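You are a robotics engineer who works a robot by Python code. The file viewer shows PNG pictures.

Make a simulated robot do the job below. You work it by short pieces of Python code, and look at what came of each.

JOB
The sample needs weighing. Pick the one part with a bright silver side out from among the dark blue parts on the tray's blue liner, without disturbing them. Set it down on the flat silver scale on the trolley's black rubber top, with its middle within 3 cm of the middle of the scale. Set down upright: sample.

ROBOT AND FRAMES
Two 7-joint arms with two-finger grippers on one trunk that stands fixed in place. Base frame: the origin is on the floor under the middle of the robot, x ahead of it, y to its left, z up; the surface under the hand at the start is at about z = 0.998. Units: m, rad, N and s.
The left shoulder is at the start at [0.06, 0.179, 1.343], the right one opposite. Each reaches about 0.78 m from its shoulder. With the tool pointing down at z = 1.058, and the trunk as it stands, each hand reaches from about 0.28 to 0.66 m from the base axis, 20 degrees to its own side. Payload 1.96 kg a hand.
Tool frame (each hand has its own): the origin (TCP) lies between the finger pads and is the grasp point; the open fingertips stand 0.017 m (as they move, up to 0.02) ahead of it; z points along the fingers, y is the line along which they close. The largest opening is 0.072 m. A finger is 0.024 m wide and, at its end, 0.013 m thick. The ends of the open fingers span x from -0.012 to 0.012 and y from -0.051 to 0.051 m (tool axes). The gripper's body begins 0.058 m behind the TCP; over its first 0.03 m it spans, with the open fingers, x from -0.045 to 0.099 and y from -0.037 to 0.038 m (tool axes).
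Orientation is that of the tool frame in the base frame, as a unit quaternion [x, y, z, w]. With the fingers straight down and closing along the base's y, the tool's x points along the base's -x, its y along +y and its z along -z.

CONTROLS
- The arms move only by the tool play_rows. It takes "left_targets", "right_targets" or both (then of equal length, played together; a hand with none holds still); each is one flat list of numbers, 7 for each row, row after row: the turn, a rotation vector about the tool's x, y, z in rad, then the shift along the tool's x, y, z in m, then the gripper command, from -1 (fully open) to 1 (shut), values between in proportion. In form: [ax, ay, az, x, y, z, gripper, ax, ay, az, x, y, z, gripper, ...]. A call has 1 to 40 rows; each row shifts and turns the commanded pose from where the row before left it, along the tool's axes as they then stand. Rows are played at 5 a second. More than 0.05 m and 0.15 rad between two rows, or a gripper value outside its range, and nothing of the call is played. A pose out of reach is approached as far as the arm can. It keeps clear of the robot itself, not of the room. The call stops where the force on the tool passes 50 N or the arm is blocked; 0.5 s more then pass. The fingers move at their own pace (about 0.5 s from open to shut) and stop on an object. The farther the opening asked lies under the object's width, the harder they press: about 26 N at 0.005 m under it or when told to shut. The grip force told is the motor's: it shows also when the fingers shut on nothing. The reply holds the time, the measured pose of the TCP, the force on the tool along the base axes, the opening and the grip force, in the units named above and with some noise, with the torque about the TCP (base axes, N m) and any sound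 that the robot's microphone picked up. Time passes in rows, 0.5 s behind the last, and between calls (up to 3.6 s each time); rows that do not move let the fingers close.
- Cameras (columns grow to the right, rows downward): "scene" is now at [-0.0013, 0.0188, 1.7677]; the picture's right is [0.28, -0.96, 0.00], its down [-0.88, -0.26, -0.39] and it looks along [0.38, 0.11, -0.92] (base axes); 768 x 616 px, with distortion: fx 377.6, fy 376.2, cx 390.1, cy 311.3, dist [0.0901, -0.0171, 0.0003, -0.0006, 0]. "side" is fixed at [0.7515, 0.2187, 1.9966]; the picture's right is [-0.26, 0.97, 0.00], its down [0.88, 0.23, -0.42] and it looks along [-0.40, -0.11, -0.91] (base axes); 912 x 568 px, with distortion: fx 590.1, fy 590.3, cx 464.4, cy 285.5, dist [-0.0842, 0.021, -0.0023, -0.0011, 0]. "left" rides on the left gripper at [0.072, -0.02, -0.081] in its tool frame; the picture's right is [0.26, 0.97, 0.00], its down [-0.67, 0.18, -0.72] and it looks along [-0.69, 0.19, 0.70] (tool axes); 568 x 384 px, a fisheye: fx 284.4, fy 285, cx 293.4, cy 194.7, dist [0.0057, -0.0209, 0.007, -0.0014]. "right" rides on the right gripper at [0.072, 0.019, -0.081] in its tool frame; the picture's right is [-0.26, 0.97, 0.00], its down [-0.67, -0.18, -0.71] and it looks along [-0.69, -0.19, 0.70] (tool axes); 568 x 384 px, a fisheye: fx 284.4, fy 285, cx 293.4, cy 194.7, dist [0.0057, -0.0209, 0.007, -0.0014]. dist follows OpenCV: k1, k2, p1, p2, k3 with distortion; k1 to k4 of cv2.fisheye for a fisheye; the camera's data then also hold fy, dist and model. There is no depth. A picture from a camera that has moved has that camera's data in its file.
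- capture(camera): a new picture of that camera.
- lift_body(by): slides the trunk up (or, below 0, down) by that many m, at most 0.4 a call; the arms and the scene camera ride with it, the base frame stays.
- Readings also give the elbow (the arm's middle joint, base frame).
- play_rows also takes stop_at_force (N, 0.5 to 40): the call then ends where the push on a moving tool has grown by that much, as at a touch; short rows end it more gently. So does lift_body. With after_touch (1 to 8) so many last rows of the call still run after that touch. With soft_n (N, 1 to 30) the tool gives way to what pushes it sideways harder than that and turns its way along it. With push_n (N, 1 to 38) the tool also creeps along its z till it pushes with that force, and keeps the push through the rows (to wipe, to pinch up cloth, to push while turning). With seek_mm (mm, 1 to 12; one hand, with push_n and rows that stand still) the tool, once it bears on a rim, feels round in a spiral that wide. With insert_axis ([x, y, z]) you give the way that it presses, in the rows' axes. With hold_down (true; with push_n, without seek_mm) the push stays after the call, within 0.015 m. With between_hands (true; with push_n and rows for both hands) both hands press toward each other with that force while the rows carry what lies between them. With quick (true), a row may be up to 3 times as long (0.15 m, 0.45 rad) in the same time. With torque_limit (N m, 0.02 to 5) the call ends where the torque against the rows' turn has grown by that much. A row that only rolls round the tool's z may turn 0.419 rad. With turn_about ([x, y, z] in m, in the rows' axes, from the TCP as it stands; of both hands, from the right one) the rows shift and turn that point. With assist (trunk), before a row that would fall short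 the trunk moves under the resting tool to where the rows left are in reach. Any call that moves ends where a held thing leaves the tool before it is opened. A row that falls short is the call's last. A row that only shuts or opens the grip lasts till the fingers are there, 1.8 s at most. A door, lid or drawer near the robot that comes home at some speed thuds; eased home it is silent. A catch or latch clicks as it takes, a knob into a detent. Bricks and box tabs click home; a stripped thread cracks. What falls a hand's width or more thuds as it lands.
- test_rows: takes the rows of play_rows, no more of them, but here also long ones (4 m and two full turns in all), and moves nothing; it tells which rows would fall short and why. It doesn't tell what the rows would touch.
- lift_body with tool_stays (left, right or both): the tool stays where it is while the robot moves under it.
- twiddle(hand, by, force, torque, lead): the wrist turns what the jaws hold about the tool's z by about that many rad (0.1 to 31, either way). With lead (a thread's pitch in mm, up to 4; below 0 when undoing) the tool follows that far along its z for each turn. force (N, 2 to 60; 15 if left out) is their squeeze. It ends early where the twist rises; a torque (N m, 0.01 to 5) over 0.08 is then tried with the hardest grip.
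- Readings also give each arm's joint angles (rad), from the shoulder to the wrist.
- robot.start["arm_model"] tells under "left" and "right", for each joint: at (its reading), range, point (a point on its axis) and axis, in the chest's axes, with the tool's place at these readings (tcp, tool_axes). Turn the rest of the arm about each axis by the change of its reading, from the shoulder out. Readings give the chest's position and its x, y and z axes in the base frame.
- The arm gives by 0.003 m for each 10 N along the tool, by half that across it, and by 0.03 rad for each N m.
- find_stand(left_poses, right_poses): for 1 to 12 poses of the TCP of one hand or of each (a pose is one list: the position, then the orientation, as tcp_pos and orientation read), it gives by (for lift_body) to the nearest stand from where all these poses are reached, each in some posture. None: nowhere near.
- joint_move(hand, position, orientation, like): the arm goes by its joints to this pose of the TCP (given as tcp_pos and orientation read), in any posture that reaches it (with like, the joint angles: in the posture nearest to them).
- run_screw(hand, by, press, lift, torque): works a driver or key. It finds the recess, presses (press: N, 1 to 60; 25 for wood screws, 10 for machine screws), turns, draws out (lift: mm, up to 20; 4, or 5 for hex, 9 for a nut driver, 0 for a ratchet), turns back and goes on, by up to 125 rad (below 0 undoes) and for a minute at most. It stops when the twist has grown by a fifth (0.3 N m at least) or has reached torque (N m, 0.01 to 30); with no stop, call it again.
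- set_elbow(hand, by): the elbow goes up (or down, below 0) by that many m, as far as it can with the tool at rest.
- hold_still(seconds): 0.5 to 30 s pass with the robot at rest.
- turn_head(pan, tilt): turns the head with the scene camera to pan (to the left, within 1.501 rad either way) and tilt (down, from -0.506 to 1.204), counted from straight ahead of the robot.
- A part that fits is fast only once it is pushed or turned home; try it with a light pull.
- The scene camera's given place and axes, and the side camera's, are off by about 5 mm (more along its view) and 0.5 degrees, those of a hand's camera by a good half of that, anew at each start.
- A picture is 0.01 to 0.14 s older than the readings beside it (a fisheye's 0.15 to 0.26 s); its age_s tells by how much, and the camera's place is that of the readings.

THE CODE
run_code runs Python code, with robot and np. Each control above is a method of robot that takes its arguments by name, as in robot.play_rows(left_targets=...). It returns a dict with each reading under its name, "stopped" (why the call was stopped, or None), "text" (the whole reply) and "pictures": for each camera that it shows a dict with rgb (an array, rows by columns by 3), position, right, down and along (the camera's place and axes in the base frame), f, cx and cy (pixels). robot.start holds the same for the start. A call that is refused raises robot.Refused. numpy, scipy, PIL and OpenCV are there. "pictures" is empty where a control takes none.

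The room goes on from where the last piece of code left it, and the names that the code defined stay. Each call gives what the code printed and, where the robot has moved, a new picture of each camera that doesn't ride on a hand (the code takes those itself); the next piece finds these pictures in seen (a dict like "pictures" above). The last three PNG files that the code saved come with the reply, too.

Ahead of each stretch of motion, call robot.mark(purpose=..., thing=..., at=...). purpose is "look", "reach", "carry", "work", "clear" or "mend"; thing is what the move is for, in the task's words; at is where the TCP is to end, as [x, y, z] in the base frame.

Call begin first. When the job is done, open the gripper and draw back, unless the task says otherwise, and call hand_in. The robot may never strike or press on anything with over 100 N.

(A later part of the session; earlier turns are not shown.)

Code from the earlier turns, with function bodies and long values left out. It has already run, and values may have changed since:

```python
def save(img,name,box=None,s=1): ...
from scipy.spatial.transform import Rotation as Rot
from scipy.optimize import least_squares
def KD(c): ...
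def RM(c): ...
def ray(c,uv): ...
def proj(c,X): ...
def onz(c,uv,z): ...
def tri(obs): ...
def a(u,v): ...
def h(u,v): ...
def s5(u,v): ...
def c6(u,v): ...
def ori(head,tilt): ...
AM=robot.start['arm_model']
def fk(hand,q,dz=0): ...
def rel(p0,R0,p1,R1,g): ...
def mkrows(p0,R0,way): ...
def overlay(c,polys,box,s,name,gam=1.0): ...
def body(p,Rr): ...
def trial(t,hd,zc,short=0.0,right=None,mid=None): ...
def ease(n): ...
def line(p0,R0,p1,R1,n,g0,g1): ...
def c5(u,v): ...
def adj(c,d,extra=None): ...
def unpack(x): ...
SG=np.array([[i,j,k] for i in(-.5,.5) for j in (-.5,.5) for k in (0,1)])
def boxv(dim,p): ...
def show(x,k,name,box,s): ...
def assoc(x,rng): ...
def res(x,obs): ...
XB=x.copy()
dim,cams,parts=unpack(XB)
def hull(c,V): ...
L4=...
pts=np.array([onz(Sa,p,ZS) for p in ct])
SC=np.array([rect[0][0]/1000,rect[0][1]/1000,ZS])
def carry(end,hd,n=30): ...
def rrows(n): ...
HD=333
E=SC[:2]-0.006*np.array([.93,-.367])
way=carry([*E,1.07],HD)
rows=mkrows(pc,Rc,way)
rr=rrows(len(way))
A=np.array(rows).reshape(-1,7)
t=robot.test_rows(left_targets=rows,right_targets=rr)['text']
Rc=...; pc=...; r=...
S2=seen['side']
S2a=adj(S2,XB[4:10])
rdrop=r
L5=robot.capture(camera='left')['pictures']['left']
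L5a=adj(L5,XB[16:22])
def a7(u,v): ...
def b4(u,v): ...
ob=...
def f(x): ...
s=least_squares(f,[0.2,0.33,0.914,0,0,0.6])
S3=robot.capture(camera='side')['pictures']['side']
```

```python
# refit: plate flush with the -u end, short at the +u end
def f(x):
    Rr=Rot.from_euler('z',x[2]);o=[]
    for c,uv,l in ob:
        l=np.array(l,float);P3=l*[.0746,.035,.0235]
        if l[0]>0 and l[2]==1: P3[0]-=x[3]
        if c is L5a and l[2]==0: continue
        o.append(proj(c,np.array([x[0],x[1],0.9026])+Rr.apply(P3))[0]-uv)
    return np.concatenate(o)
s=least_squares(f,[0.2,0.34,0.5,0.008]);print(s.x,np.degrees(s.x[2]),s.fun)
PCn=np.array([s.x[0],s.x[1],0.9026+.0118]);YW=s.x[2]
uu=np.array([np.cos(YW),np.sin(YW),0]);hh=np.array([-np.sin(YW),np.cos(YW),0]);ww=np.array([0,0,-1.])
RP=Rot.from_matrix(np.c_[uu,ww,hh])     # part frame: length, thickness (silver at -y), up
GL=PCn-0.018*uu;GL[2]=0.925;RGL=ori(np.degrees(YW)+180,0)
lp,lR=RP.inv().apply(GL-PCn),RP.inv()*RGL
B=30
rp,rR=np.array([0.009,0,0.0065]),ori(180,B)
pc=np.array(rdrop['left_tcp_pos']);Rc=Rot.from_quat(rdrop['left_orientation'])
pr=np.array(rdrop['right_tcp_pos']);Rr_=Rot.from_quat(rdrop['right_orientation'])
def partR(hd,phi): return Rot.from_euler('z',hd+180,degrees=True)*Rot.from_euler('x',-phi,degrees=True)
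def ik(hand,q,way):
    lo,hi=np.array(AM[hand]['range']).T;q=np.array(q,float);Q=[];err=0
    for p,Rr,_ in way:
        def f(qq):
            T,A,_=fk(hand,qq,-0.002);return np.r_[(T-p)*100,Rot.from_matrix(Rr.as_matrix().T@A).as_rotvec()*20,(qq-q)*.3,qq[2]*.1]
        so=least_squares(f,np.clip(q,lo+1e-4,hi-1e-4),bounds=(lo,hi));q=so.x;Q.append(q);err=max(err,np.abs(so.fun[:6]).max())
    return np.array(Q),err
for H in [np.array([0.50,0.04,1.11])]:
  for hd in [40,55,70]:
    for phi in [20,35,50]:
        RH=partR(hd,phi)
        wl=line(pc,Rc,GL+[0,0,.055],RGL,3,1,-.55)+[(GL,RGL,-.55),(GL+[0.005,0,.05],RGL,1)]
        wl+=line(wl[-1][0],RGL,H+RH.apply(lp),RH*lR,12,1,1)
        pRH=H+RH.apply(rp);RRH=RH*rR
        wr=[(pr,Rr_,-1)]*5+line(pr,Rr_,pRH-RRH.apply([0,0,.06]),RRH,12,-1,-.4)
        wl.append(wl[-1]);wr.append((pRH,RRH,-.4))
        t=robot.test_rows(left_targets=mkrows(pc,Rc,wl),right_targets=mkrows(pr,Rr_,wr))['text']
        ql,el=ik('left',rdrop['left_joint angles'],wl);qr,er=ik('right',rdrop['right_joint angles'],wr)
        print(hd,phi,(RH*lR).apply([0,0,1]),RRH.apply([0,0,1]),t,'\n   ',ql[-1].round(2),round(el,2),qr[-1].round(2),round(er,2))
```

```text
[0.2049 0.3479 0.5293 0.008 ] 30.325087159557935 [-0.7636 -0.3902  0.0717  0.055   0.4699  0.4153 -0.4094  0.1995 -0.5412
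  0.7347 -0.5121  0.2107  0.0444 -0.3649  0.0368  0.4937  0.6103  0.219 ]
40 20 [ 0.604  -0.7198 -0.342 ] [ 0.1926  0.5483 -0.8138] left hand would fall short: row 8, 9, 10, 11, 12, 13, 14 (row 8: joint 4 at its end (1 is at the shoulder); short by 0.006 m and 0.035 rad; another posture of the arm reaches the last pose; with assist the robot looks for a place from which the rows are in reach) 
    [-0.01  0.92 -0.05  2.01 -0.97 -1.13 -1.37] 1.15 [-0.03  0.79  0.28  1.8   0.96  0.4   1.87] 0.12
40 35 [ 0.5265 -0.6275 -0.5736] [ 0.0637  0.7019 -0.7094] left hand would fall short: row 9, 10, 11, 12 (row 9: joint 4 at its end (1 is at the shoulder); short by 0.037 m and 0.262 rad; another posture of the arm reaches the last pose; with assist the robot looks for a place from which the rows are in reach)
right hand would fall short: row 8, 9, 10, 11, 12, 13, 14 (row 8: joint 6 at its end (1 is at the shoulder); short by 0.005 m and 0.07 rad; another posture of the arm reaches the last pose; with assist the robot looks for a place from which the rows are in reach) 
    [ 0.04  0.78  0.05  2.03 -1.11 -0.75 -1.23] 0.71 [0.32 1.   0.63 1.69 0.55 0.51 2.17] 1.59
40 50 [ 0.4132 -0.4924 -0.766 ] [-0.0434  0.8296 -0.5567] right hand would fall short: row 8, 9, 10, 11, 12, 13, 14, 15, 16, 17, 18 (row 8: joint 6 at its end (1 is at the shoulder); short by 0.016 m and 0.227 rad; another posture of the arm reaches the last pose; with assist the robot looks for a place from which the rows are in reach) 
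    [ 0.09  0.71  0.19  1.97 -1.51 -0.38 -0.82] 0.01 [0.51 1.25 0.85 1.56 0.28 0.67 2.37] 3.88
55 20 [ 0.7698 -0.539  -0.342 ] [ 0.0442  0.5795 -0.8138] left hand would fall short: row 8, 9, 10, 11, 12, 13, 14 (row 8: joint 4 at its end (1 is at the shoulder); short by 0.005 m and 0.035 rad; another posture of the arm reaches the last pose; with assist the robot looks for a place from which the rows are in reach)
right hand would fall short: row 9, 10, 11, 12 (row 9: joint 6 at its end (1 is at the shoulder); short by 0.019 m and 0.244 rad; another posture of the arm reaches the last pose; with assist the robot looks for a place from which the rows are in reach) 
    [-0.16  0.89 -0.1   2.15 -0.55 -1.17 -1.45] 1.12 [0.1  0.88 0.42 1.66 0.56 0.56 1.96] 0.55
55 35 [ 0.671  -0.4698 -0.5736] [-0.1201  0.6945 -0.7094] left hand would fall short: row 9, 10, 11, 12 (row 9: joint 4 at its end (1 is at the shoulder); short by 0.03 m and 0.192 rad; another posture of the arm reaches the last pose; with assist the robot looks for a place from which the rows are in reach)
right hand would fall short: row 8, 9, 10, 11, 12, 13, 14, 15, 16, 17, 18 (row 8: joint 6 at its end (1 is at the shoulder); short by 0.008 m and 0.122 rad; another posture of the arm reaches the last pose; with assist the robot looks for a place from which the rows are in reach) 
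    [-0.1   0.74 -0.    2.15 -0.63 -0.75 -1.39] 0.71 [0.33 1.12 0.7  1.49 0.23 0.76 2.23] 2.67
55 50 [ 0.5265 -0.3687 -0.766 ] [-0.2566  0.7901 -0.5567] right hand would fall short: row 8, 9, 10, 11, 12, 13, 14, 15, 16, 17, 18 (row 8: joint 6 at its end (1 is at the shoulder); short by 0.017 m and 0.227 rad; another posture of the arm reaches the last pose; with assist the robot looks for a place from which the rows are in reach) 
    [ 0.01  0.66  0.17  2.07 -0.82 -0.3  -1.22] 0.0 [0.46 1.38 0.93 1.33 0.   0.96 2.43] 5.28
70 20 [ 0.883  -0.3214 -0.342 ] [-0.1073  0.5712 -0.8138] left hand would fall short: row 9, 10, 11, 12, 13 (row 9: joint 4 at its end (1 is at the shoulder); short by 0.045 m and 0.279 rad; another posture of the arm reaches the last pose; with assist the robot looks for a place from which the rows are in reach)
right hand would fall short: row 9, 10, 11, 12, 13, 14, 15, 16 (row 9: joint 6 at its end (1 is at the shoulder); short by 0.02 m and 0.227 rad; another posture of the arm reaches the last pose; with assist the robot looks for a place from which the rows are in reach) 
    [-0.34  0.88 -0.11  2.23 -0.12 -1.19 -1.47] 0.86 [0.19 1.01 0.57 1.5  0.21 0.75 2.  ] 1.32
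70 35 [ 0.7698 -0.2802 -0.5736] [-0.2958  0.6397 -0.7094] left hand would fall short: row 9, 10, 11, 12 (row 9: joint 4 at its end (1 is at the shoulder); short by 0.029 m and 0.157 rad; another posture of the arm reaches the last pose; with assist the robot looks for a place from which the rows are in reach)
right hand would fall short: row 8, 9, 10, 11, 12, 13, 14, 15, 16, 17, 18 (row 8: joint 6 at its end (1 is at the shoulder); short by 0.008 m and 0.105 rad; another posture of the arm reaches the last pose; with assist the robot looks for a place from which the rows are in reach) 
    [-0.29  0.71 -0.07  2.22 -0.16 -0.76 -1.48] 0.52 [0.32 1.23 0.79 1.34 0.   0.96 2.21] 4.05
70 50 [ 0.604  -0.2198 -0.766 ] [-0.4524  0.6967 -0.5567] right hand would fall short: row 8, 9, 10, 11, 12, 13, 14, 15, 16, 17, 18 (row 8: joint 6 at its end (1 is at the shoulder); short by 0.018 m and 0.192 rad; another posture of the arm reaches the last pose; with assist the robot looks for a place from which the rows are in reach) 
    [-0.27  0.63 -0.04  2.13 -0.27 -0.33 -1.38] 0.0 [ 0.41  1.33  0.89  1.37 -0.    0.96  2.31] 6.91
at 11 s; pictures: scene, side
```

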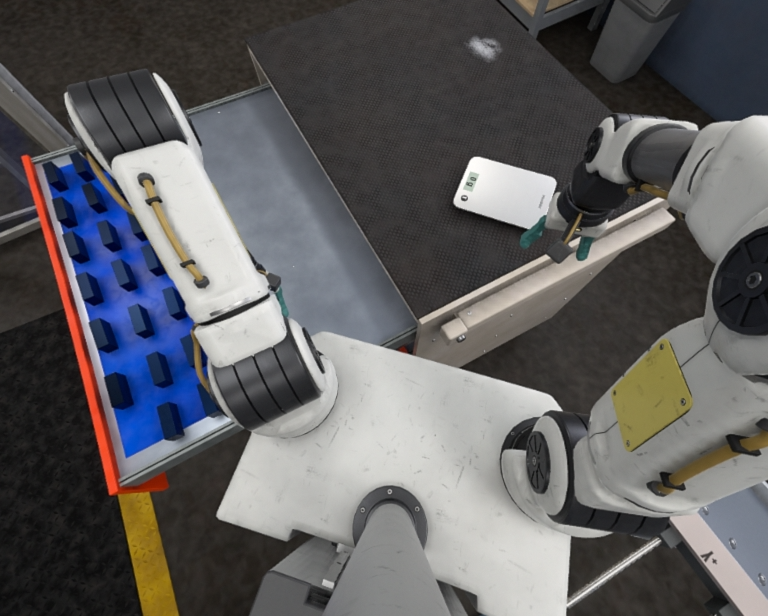

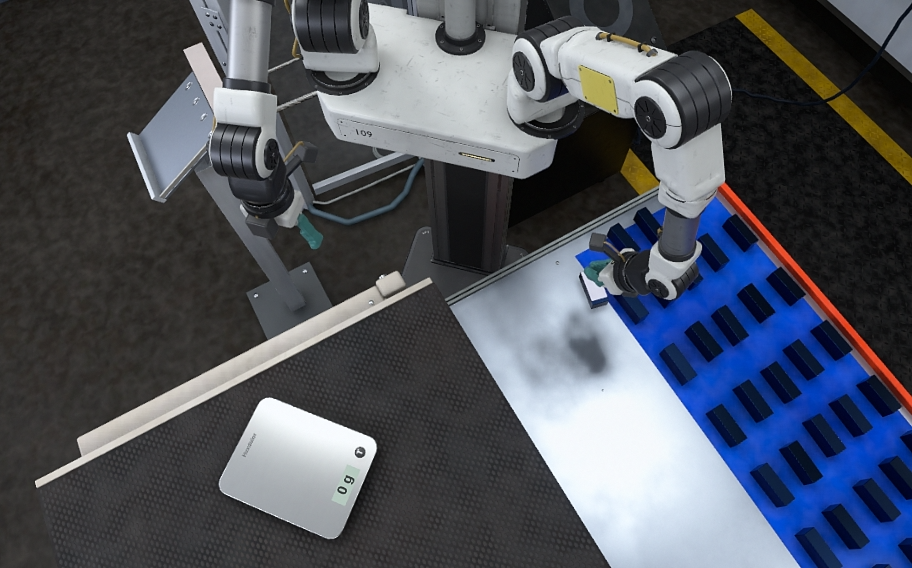

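```python
def st(R):
    z=R.apply([0,0,1]);ax=np.cross([0,0,-1],z);n=np.linalg.norm(ax)
    sw=ax/n*np.arctan2(n,-z[2]) if n>1e-9 else np.zeros(3)
    x=(Rot.from_rotvec(-sw)*R).apply([1,0,0]);return sw,np.degrees(np.arctan2(x[1],x[0]))
def prof(n,a=4,b=5):
    v=np.minimum(1,np.minimum((np.arange(n)+.6)/a,(n-np.arange(n)-.4)/b));return np.cumsum(v)/v.sum()
def arc(p0,R0,p1,R1,n,g0,g1,ctrl=None,pw=2,a=4,b=5):
    s0,t0=st(R0);s1,t1=st(R1);dt=(t1-t0+180)%360-180
    p0=np.array(p0);p1=np.array(p1);c=(p0+p1)/2 if ctrl is None else np.array(ctrl)
    return [((1-s)**2*p0+2*s*(1-s)*c+s*s*p1,Rot.from_rotvec(s0+(s1-s0)*s**pw)*ori(t0+dt*s,0),g0+(g1-g0)*s) for s in prof(n,a,b)]
def mx(rows):
    A=np.array(rows).reshape(-1,7);return np.linalg.norm(A[:,:3],axis=1).max().round(3),np.linalg.norm(A[:,3:6],axis=1).max().round(3)
for H in [np.array([0.51,0.04,1.10])]:
  for hd in [35,45,55]:
    for phi in [20,30]:
        RH=partR(hd,phi)
        wl=line(pc,Rc,GL+[0,0,.055],RGL,3,1,-.55)+[(GL,RGL,-.55),(GL+[0.005,0,.05],RGL,1)]
        wl+=arc(wl[-1][0],RGL,H+RH.apply(lp),RH*lR,16,1,1,ctrl=[0.37,0.28,1.10])
        pRH=H+RH.apply(rp);RRH=RH*rR
        wr=[(pr,Rr_,-1)]*5+arc(pr,Rr_,pRH-RRH.apply([0,0,.06]),RRH,16,-1,-.4)
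        wl.append(wl[-1]);wr.append((pRH,RRH,-.4))
        back=(wl[-1][0]-wl[-1][1].apply([0,0,.08]),wl[-1][1],-1);wl.append(back);wr.append(wr[-1])
        w=arc(pRH,RRH,[SC[0],SC[1],1.07],ori(28,B),6,1,1,pw=1)+[(np.array([SC[0],SC[1],1.035]),ori(28,B),1)]
        wr+=w;wl+=[back]*len(w)
        t=robot.test_rows(left_targets=mkrows(pc,Rc,wl),right_targets=mkrows(pr,Rr_,wr))['text']
        ql,el=ik('left',rdrop['left_joint angles'],wl);qr,er=ik('right',rdrop['right_joint angles'],wr)
        print(hd,phi,t,'\n   ',ql[21].round(2),ql[:,3].max().round(2),round(el,2),qr[21].round(2),qr[-1].round(2),qr[:,5].max().round(2),round(er,2))
```

```text
35 20 every row is in reach 
    [ 1.17  1.84  1.2   1.9  -1.09  0.16 -2.48] 2.44 0.0 [-0.16  0.8   0.14  1.78  1.19  0.41  1.77] [-0.23  1.45 -0.3   0.74  0.82  0.57  2.31] 0.9 0.0
35 30 every row is in reach 
    [ 1.    1.49  1.09  1.92 -1.05  0.06 -2.21] 2.44 0.0 [-0.12  0.86  0.11  1.72  1.23  0.6   1.79] [-0.24  1.45 -0.32  0.74  0.84  0.57  2.3 ] 0.9 0.0
45 20 every row is in reach 
    [ 0.67  1.15  0.65  2.01 -1.02 -0.67 -1.82] 2.44 0.0 [-0.17  0.84  0.09  1.7   1.06  0.56  1.76] [-0.23  1.45 -0.29  0.74  0.8   0.57  2.32] 0.9 0.0
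45 30 every row is in reach 
    [ 0.57  1.    0.6   2.03 -0.93 -0.52 -1.74] 2.44 0.0 [-0.14  0.91  0.07  1.61  1.07  0.75  1.81] [-0.23  1.45 -0.29  0.74  0.81  0.57  2.31] 0.9 0.0
55 20 every row is in reach 
    [ 0.33  0.99  0.37  2.1  -0.65 -0.96 -1.77] 2.44 0.0 [-0.18  0.89  0.05  1.6   0.94  0.7   1.73] [-0.22  1.44 -0.28  0.74  0.78  0.56  2.32] 0.9 0.0
55 30 every row is in reach 
    [ 0.24  0.87  0.32  2.11 -0.59 -0.75 -1.68] 2.44 0.0 [-0.08  0.97  0.14  1.49  0.86  0.85  1.84] [-0.2   1.44 -0.23  0.74  0.71  0.55  2.35] 0.96 0.0
at 11 s; pictures: scene, side
```

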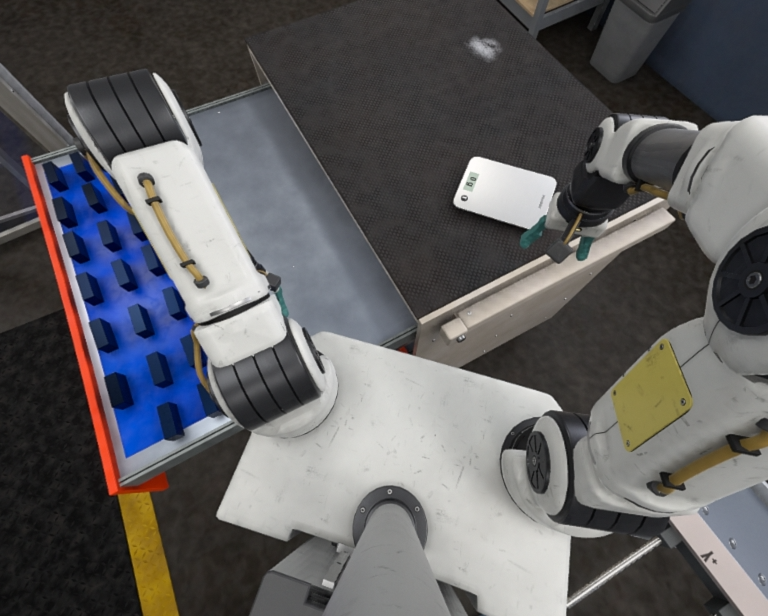

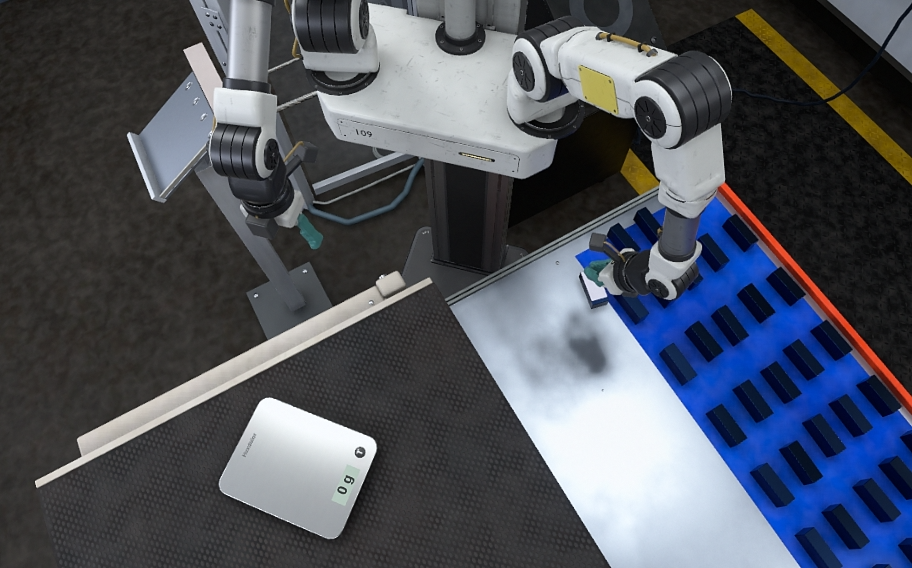

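```python
way=line(pc,Rc,GL+[0,0,.045],RGL,10,1,-.55)
way=[(p,Rr,max(-.55,1-1.55*(i+1)/5)) for i,(p,Rr,g) in enumerate(way)]
rows=mkrows(pc,Rc,way);t=robot.test_rows(left_targets=rows)['text'];print(mx(rows),t)
if t.startswith('every'):
    robot.mark(purpose='mend',thing='sample',at=[float(v) for v in GL])
    r=robot.play_rows(left_targets=rows);print(r['text'],r['stopped'])
    pc,Rc=way[-1][0],way[-1][1];print(pc,Rc.as_quat())
    L6=adj(robot.capture(camera='left')['pictures']['left'],XB[16:22])
    DP=np.array([.0746,.0235,.035])
    def pbox(p,Rp): return p+Rp.apply((SG-[0,0,.5])*DP)
    overlay(L6,[(hull(L6,pbox(PCn,RP)),(255,0,0)),(hull(L6,boxv(dim,parts[4])),(0,255,0))],(0,0,568,384),2,'l6.png',0.9)
```

```text
(np.float64(0.122), np.float64(0.011)) every row is in reach
clock: 13.5
left_tcp_pos: [0.1909, 0.3366, 0.9712]
left_orientation: [-0.26, 0.966, 0.002, -0.001]
left_ft_force: [0.8, -0.2, 0.0]
left_torque: [-0.03, 0.0, -0.02]
left_width: 0.0553
left_finger_force: 0.1
left_joint angles: [0.899, 0.946, 0.012, 2.417, 0.054, -0.222, -0.419]
left_elbow: [0.209, 0.3664, 1.4734]
right_tcp_pos: [0.3958, -0.1403, 1.2479]
right_orientation: [0.001, 1.0, -0.001, -0.001]
right_ft_force: [-0.3, 0.0, -0.5]
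right_torque: [0.03, 0.0, 0.0]
right_width: 0.0722
right_finger_force: 0.2
right_joint angles: [-0.178, 0.136, -0.068, 2.11, 0.01, 0.897, 0.103]
right_elbow: [0.1266, -0.1701, 1.6064]
left joints allow a turn about the tool's z of: [4.712, -5.236]
trunk travel left (down, up): [-0.888, 0.102]
chest position: [0.0016, -0.0001, 1.3414]
chest axes: [[1.0, 0.0, -0.0011], [0.0, 1.0, -0.0008], [0.0011, 0.0008, 1.0]]
head pan, tilt: [0.281, 1.166] None
[0.1893 0.3388 0.97  ] [-0.2616  0.9652  0.     -0.    ]
at 14 s; pictures: scene, side, l6.png
```

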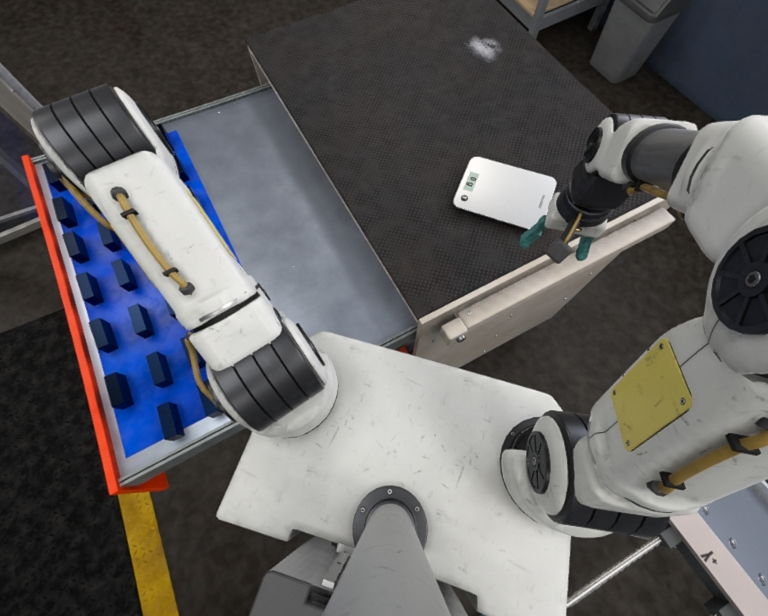

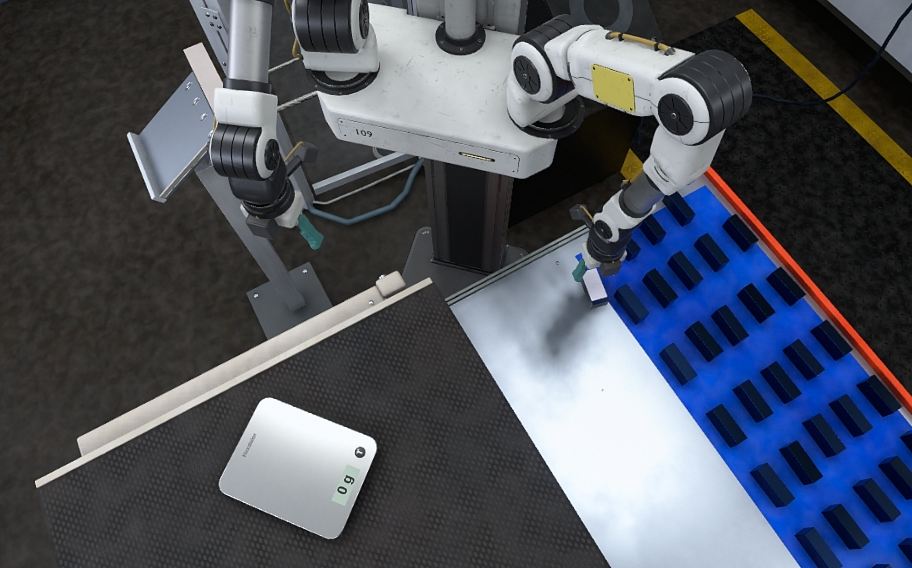

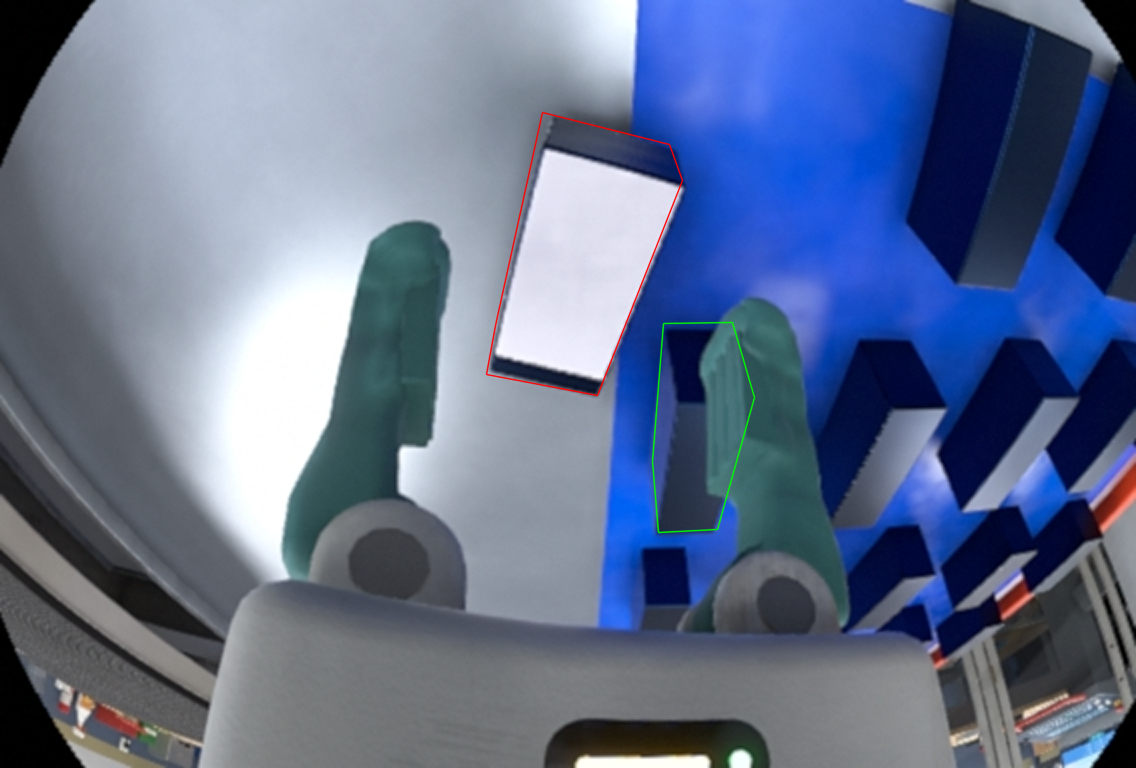

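```python
pc=np.array(r['left_tcp_pos'])
r=robot.play_rows(left_targets=mkrows(pc,Rc,line(pc,Rc,GL,RGL,6,-.55,-.55)),stop_at_force=5);print(r['text'],r['stopped'])
pc,Rc=GL.copy(),RGL
L7=adj(robot.capture(camera='left')['pictures']['left'],XB[16:22])
overlay(L7,[(hull(L7,pbox(PCn,RP)),(255,0,0)),(hull(L7,boxv(dim,parts[4])),(0,255,0))],(0,0,568,384),2,'l7.png',0.9)
```

```text
clock: 15.9
left_tcp_pos: [0.1892, 0.3386, 0.9241]
left_orientation: [-0.26, 0.966, 0.002, -0.001]
left_ft_force: [-0.7, 0.3, 0.2]
left_torque: [0.0, -0.03, 0.03]
left_width: 0.0553
left_finger_force: 0.1
left_joint angles: [0.915, 1.147, 0.009, 2.281, 0.037, -0.286, -0.419]
left_elbow: [0.2184, 0.383, 1.421]
right_tcp_pos: [0.3958, -0.1401, 1.2479]
right_orientation: [0.001, 1.0, -0.001, -0.001]
right_ft_force: [-0.6, -1.1, 0.1]
right_torque: [-0.01, 0.02, 0.01]
right_width: 0.0722
right_finger_force: 0.1
right_joint angles: [-0.178, 0.136, -0.068, 2.11, 0.01, 0.897, 0.103]
right_elbow: [0.1266, -0.1701, 1.6064]
left joints allow a turn about the tool's z of: [4.712, -5.236]
trunk travel left (down, up): [-0.888, 0.102]
chest position: [0.0017, -0.0, 1.3414]
chest axes: [[1.0, 0.0, -0.0012], [0.0, 1.0, -0.0009], [0.0012, 0.0009, 1.0]]
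head pan, tilt: [0.281, 1.166] None
at 16 s; pictures: scene, side, l7.png
```

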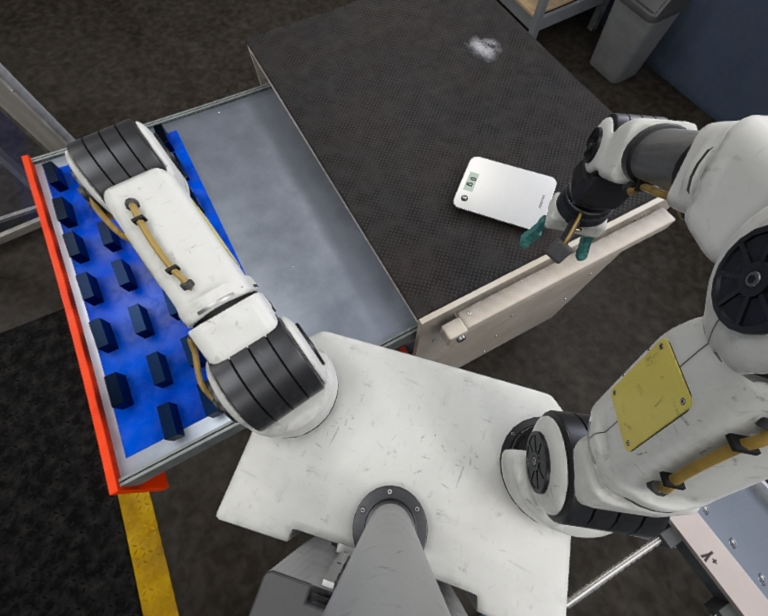

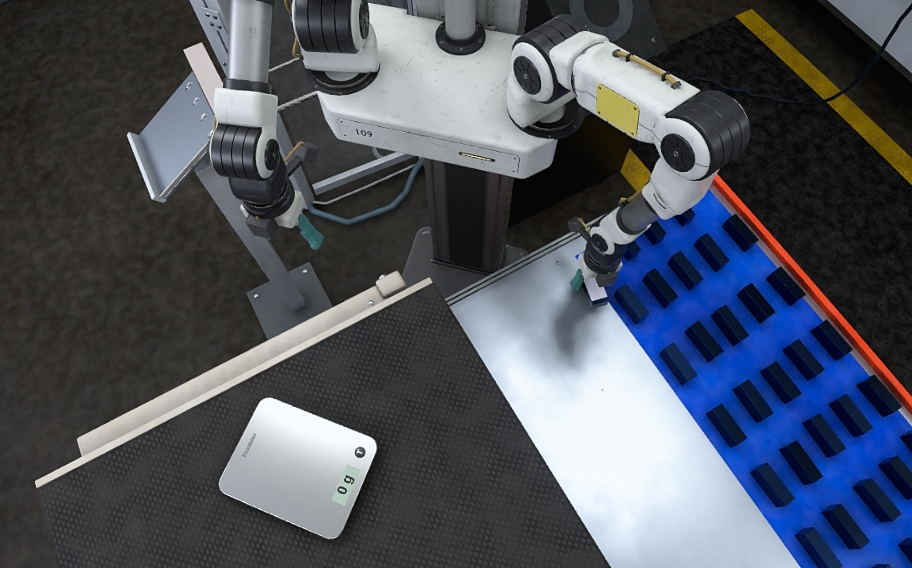

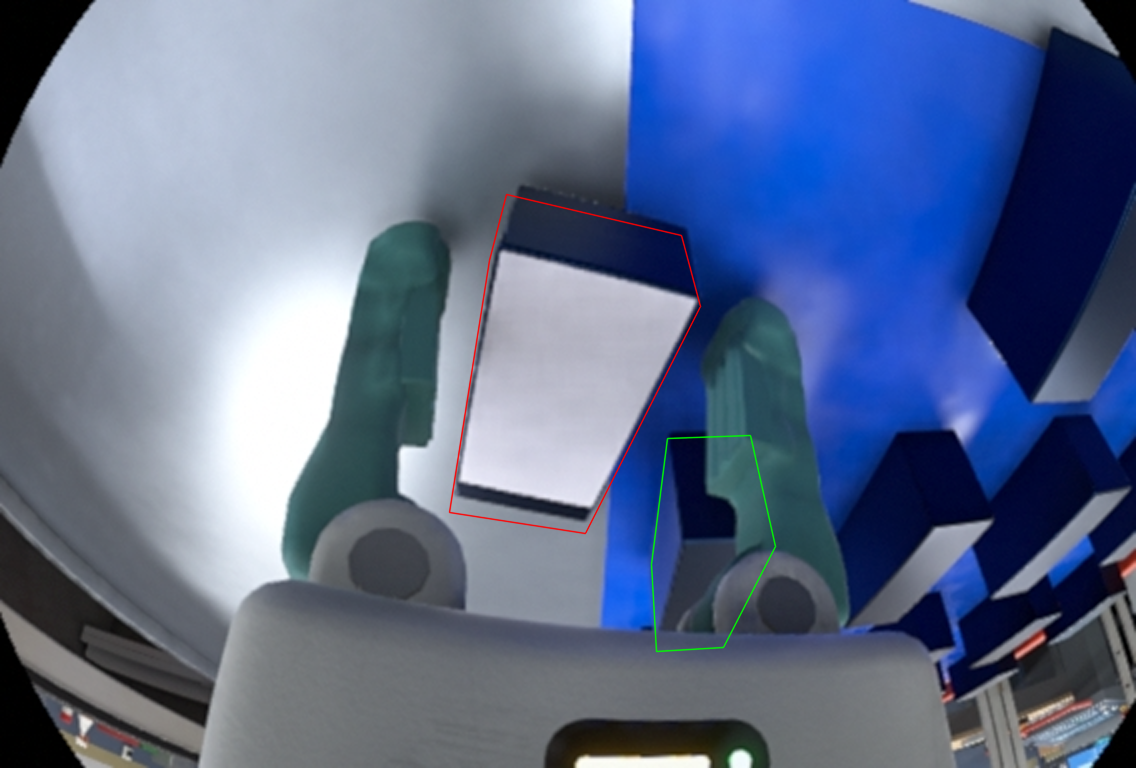

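```python
r=robot.play_rows(left_targets=[0,0,0,0,0,0,1.0]);print(r['left_width'],r['left_finger_force'],r['left_ft_force'],r['left_tcp_pos'],r['stopped'])
L8=adj(robot.capture(camera='left')['pictures']['left'],XB[16:22])
if 0.029<r['left_width']<0.039 and r['left_finger_force']>10:
    up=GL+[0.006,-0.003,0.05]
    r=robot.play_rows(left_targets=mkrows(pc,Rc,line(pc,Rc,up,Rc,5,1,1)));print(r['text'],r['stopped'])
    pc=up
    L9=adj(robot.capture(camera='left')['pictures']['left'],XB[16:22])
    overlay(L9,[],(0,0,568,384),2,'l9.png',0.9)
overlay(L8,[],(0,0,568,384),2,'l8.png',0.9)
```

```text
0.0353 26.2 [0.0, 0.3, 1.2] [0.1891, 0.3382, 0.9243] None
clock: 18.6
left_tcp_pos: [0.1932, 0.3366, 0.9736]
left_orientation: [-0.261, 0.965, 0.001, 0.0]
left_ft_force: [0.6, -0.1, -1.3]
left_torque: [-0.03, 0.03, -0.01]
left_width: 0.0353
left_finger_force: 26.2
left_joint angles: [0.887, 0.93, 0.014, 2.423, 0.052, -0.213, -0.401]
left_elbow: [0.2093, 0.3621, 1.478]
right_tcp_pos: [0.3958, -0.1401, 1.2479]
right_orientation: [0.001, 1.0, -0.001, -0.001]
right_ft_force: [0.7, -0.2, 0.7]
right_torque: [-0.03, 0.0, -0.01]
right_width: 0.0722
right_finger_force: 0.2
right_joint angles: [-0.178, 0.136, -0.068, 2.11, 0.01, 0.897, 0.105]
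right_elbow: [0.1266, -0.1701, 1.6064]
left joints allow a turn about the tool's z of: [4.712, -5.236]
trunk travel left (down, up): [-0.888, 0.102]
chest position: [0.0017, -0.0, 1.3413]
chest axes: [[1.0, 0.0, -0.0012], [0.0, 1.0, -0.0009], [0.0012, 0.0009, 1.0]]
head pan, tilt: [0.281, 1.166] None
at 19 s; pictures: scene, side, l9.png, l8.png
```

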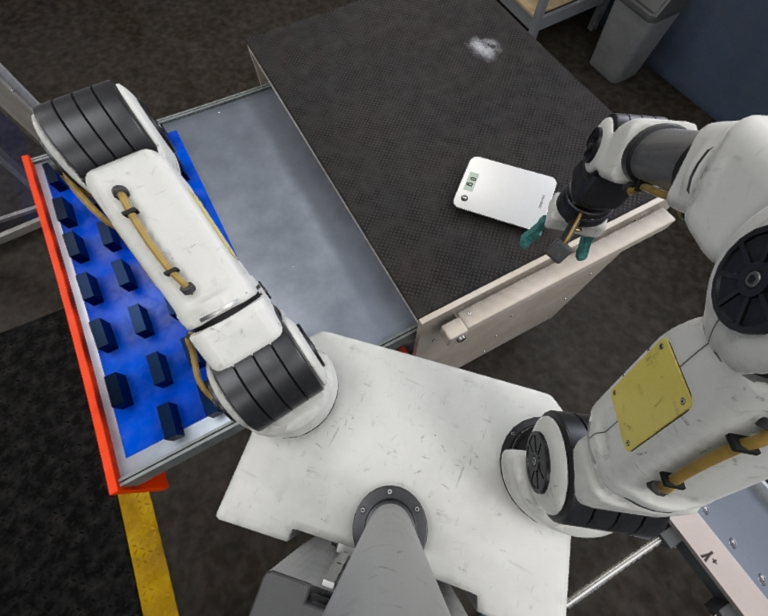

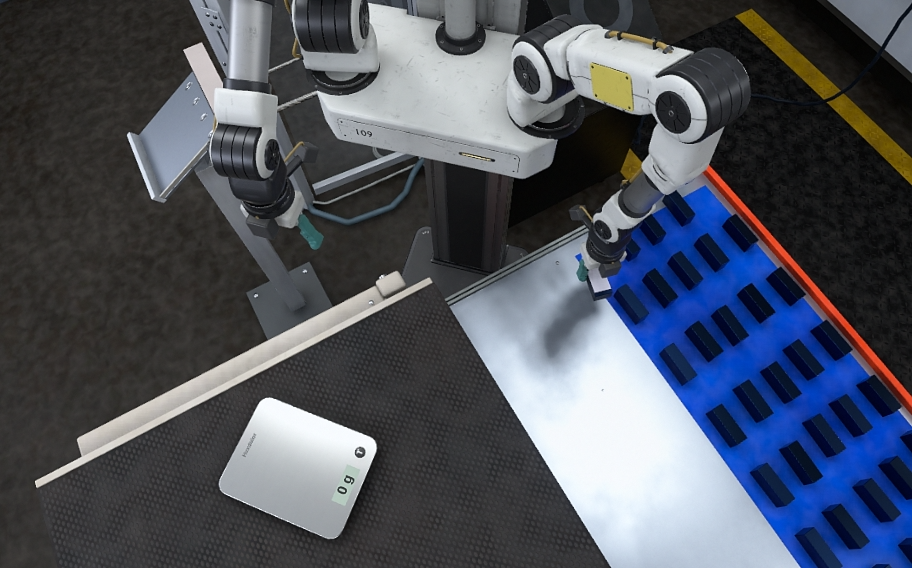

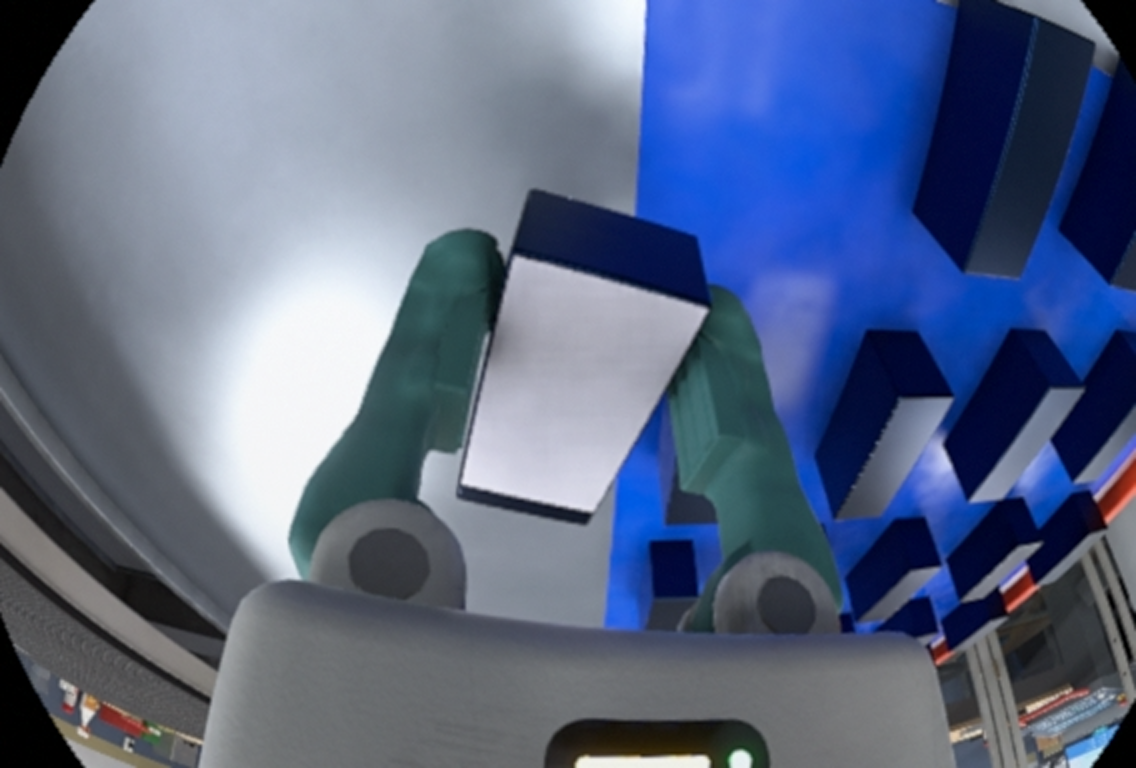

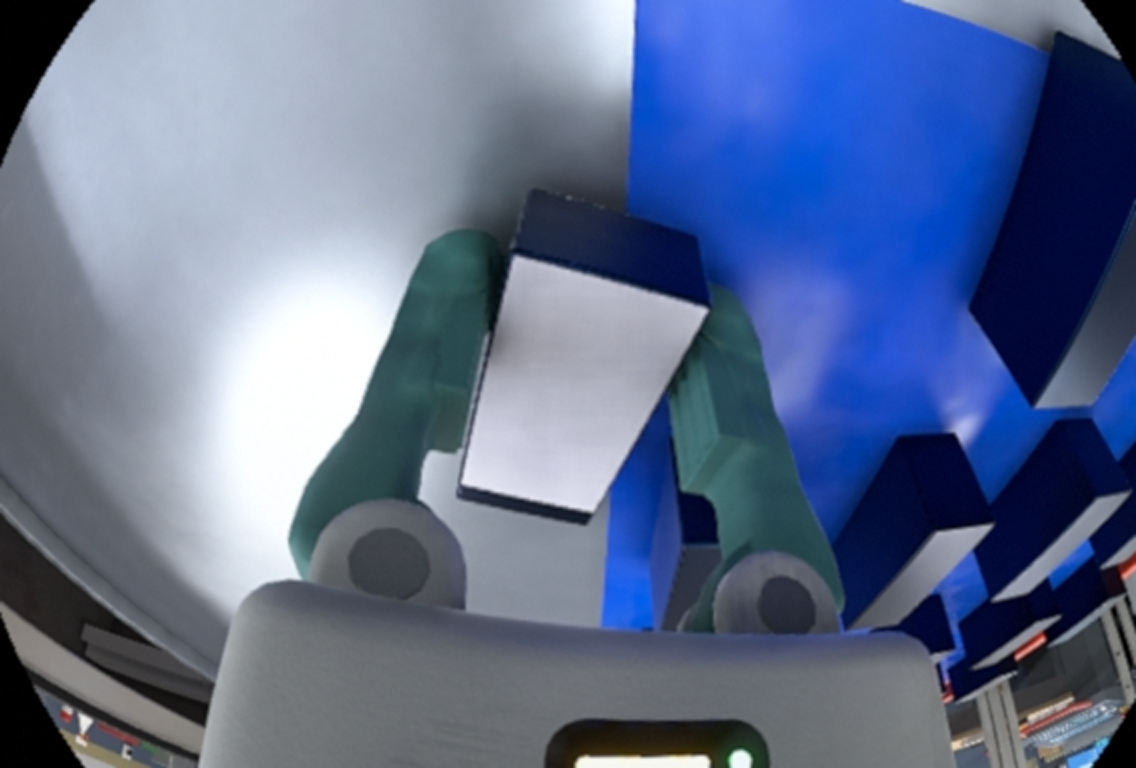

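```python
pm=np.array(r['left_tcp_pos']);Rm=Rot.from_quat(r['left_orientation'])
# corners in the part frame (length, thickness, up)
cor=[((532,188),(-.5,.5,-.5)),((697,235),(-.5,.5,.5)),((711,306),(-.5,-.5,.5)),((511,252),(-.5,-.5,-.5)),((456,498),(.5,-.5,-.5)),((587,524),(.5,-.5,.5))]
R0h=lR.inv()
def f(x):
    Rh=R0h*Rot.from_rotvec(x[3:6])
    X=pm+Rm.apply(x[:3]+Rh.apply(np.array([l for _,l in cor])*DP))
    return np.r_[(proj(L9,X)-[h(*uv) for uv,_ in cor]).ravel(),x[3:6]/0.02]
s=least_squares(f,[-0.018,0,0.012,0,0,0]);print(s.x[:3],np.degrees(s.x[3:]),s.fun.round(1))
inh=np.array([s.x[0],0,s.x[2]]);lp=-lR.apply(inh);print(lp)
H=np.array([0.51,0.04,1.09]);RH=partR(45,25)
pr=np.array(r['right_tcp_pos']);Rr_=Rot.from_quat(r['right_orientation'])
N=28
wl=arc(pc,Rc,H+RH.apply(lp),RH*lR,N,1,1,ctrl=[0.36,0.28,1.10],a=6,b=6)
pRH=H+RH.apply(rp);RRH=RH*rR
wr=arc(pr,Rr_,pRH-RRH.apply([0,0,.06]),RRH,N,-1,-.35,a=5,b=6,pw=2.3)
rl,rr=mkrows(pc,Rc,wl),mkrows(pr,Rr_,wr)
print(mx(rl),mx(rr),robot.test_rows(left_targets=rl,right_targets=rr)['text'])
def grid(x,y,z,d=0.004):
    return np.array(np.meshgrid(*[np.linspace(a_,b_,max(2,int((b_-a_)/d)+1)) for a_,b_ in(x,y,z)])).reshape(3,-1).T
def cloud(w):
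    return np.r_[grid((-.012,.012),(w/2,w/2+.018),(-.058,.019),.003),grid((-.012,.012),(-w/2-.018,-w/2),(-.058,.019),.003),grid((-.045,.099),(-.038,.038),(-.1,-.058),.008),grid((-.045,.045),(-.045,.045),(-.23,-.1),.015),grid((-.025,.025),(-.038,.038),(-.058,-.04),.005)]
from scipy.spatial import cKDTree
cl=np.r_[cloud(.035),inh+grid((-.0373,.0373),(-.0175,.0175),(-.012,.012))]
nrm=np.array([0.70,-0.714])
for i in list(range(0,N,3)):
    A=wl[i][0]+wl[i][1].apply(cl);Bc=wr[i][0]+wr[i][1].apply(cloud((1-wr[i][2])*.036))
    sd=(A[:,:2]-[0.3455,0.083])@nrm
    print(i,wl[i][0],'trolley',np.hypot(np.maximum(0,-sd),np.maximum(0,A[:,2]-.998)).min().round(3),'hands',cKDTree(A).query(Bc)[0].min().round(3))
A=wl[-1][0]+wl[-1][1].apply(cloud(.035))
for w in [.049,.024]: print('at pass',cKDTree(A).query(pRH+RRH.apply(cloud(w)))[0].min())
```

```text
[-0.0199  0.0007  0.011 ] [1.6526 1.5421 0.5936] [-1.5  0.2 -0.3  0.7  0.7 -0.2  0.5 -0.4  0.1 -0.2  0.5 -0.1  1.4  1.3
  0.5]
[-0.0199 -0.011  -0.    ]
(np.float64(0.156), np.float64(0.022)) (np.float64(0.122), np.float64(0.009)) every row is in reach
0 [0.1968 0.3353 0.9761] trolley 0.239 hands 0.404
3 [0.2161 0.3281 0.9902] trolley 0.219 hands 0.376
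6 [0.2559 0.3096 1.0167] trolley 0.171 hands 0.31
9 [0.2999 0.2834 1.0416] trolley 0.117 hands 0.256
12 [0.3436 0.2513 1.0618] trolley 0.081 hands 0.229
15 [0.387  0.2132 1.0771] trolley 0.075 hands 0.194
18 [0.4302 0.1691 1.0877] trolley 0.058 hands 0.138
21 [0.473  0.1191 1.0936] trolley 0.055 hands 0.061
24 [0.5057 0.0767 1.0949] trolley 0.056 hands 0.027
27 [0.5171 0.0612 1.0946] trolley 0.056 hands 0.019
at pass 0.008311637056481157
at pass 0.008309717863267339
at 19 s; pictures: scene, side
```

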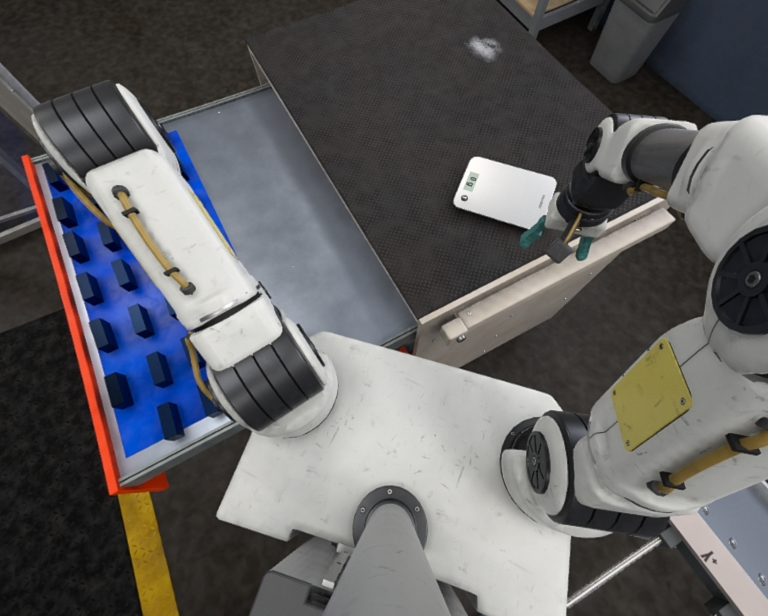

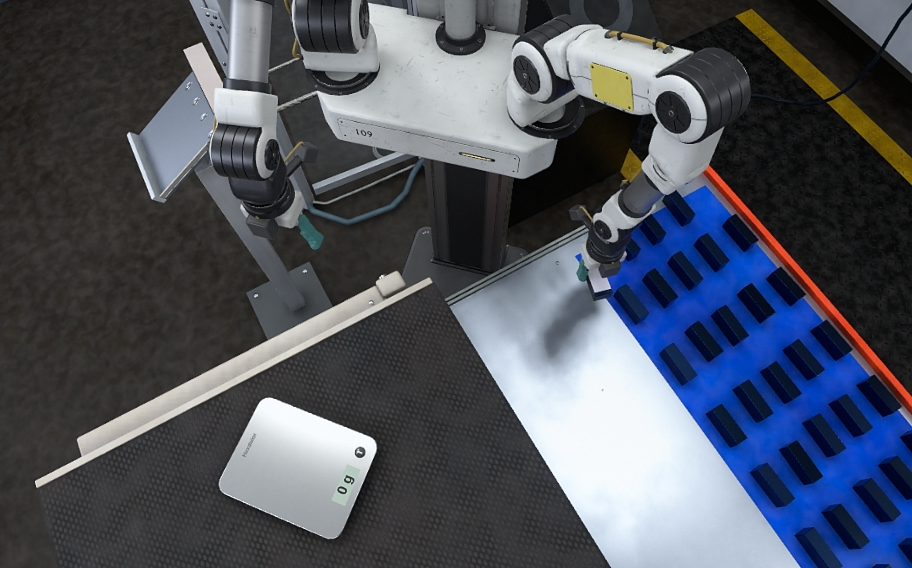

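```python
N=32
wl=arc(pc,Rc,H+RH.apply(lp),RH*lR,N,1,1,ctrl=[0.36,0.28,1.10],a=6,b=7)
wr=arc(pr,Rr_,pRH-RRH.apply([0,0,.07]),RRH,N,-1,-.35,a=5,b=6,pw=2.3)
rl,rr=mkrows(pc,Rc,wl),mkrows(pr,Rr_,wr)
t=robot.test_rows(left_targets=rl,right_targets=rr)['text'];print(mx(rl),mx(rr),t)
if t.startswith('every'):
    robot.mark(purpose='mend',thing='sample',at=[float(v) for v in wl[-1][0]])
    r=robot.play_rows(left_targets=rl,right_targets=rr);print(r['text'],r['stopped'])
    pc,Rc=wl[-1][:2];pr,Rr_=wr[-1][:2];print(pc,Rc.as_quat(),pr,Rr_.as_quat())
    pm=np.array(r['left_tcp_pos']);Rm=Rot.from_quat(r['left_orientation'])
    Pn,Rn=pm+Rm.apply(inh),Rm*lR.inv()
    L10=adj(robot.capture(camera='left')['pictures']['left'],XB[16:22]);R1=robot.capture(camera='right')['pictures']['right']
    overlay(L10,[(hull(L10,pbox(Pn,Rn)),(255,0,0))],(0,0,568,384),2,'l10.png',0.8)
    overlay(R1,[(hull(R1,pbox(Pn,Rn)),(255,0,0)),(pts,(0,255,0))],(0,0,568,384),2,'r1.png',0.8)
```

```text
(np.float64(0.135), np.float64(0.019)) (np.float64(0.104), np.float64(0.007)) every row is in reach
clock: 26.2
left_tcp_pos: [0.5143, 0.0621, 1.0953]
left_orientation: [0.778, 0.326, 0.205, 0.497]
left_ft_force: [0.5, 0.0, -1.7]
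left_torque: [0.02, -0.03, -0.01]
left_width: 0.0353
left_finger_force: 26.1
left_joint angles: [0.695, 1.15, 0.682, 2.014, -0.969, -0.557, -1.873]
left_elbow: [0.2738, 0.3258, 1.4295]
right_tcp_pos: [0.4973, -0.0116, 1.1526]
right_orientation: [0.892, 0.31, 0.154, -0.291]
right_ft_force: [0.1, -0.1, 0.4]
right_torque: [0.01, -0.01, 0.0]
right_width: 0.0487
right_finger_force: 0.1
right_joint angles: [-0.117, 0.698, 0.009, 1.782, 1.038, 0.757, 1.777]
right_elbow: [0.2592, -0.1562, 1.5269]
left joints allow a turn about the tool's z of: [2.618, -5.934]
right joints allow a turn about the tool's z of: [1.222, -6.283]
trunk travel left (down, up): [-0.888, 0.102]
chest position: [0.0033, 0.0, 1.3438]
chest axes: [[1.0, 0.0, -0.0024], [0.0, 1.0, -0.0005], [0.0024, 0.0005, 1.0]]
head pan, tilt: [0.281, 1.166] None
[0.5171 0.0612 1.0946] [0.7792 0.3228 0.2056 0.4964] [ 0.4989 -0.0112  1.1508] [ 0.8927  0.3091  0.1534 -0.2898]
at 26 s; pictures: scene, side, l10.png, r1.png
```

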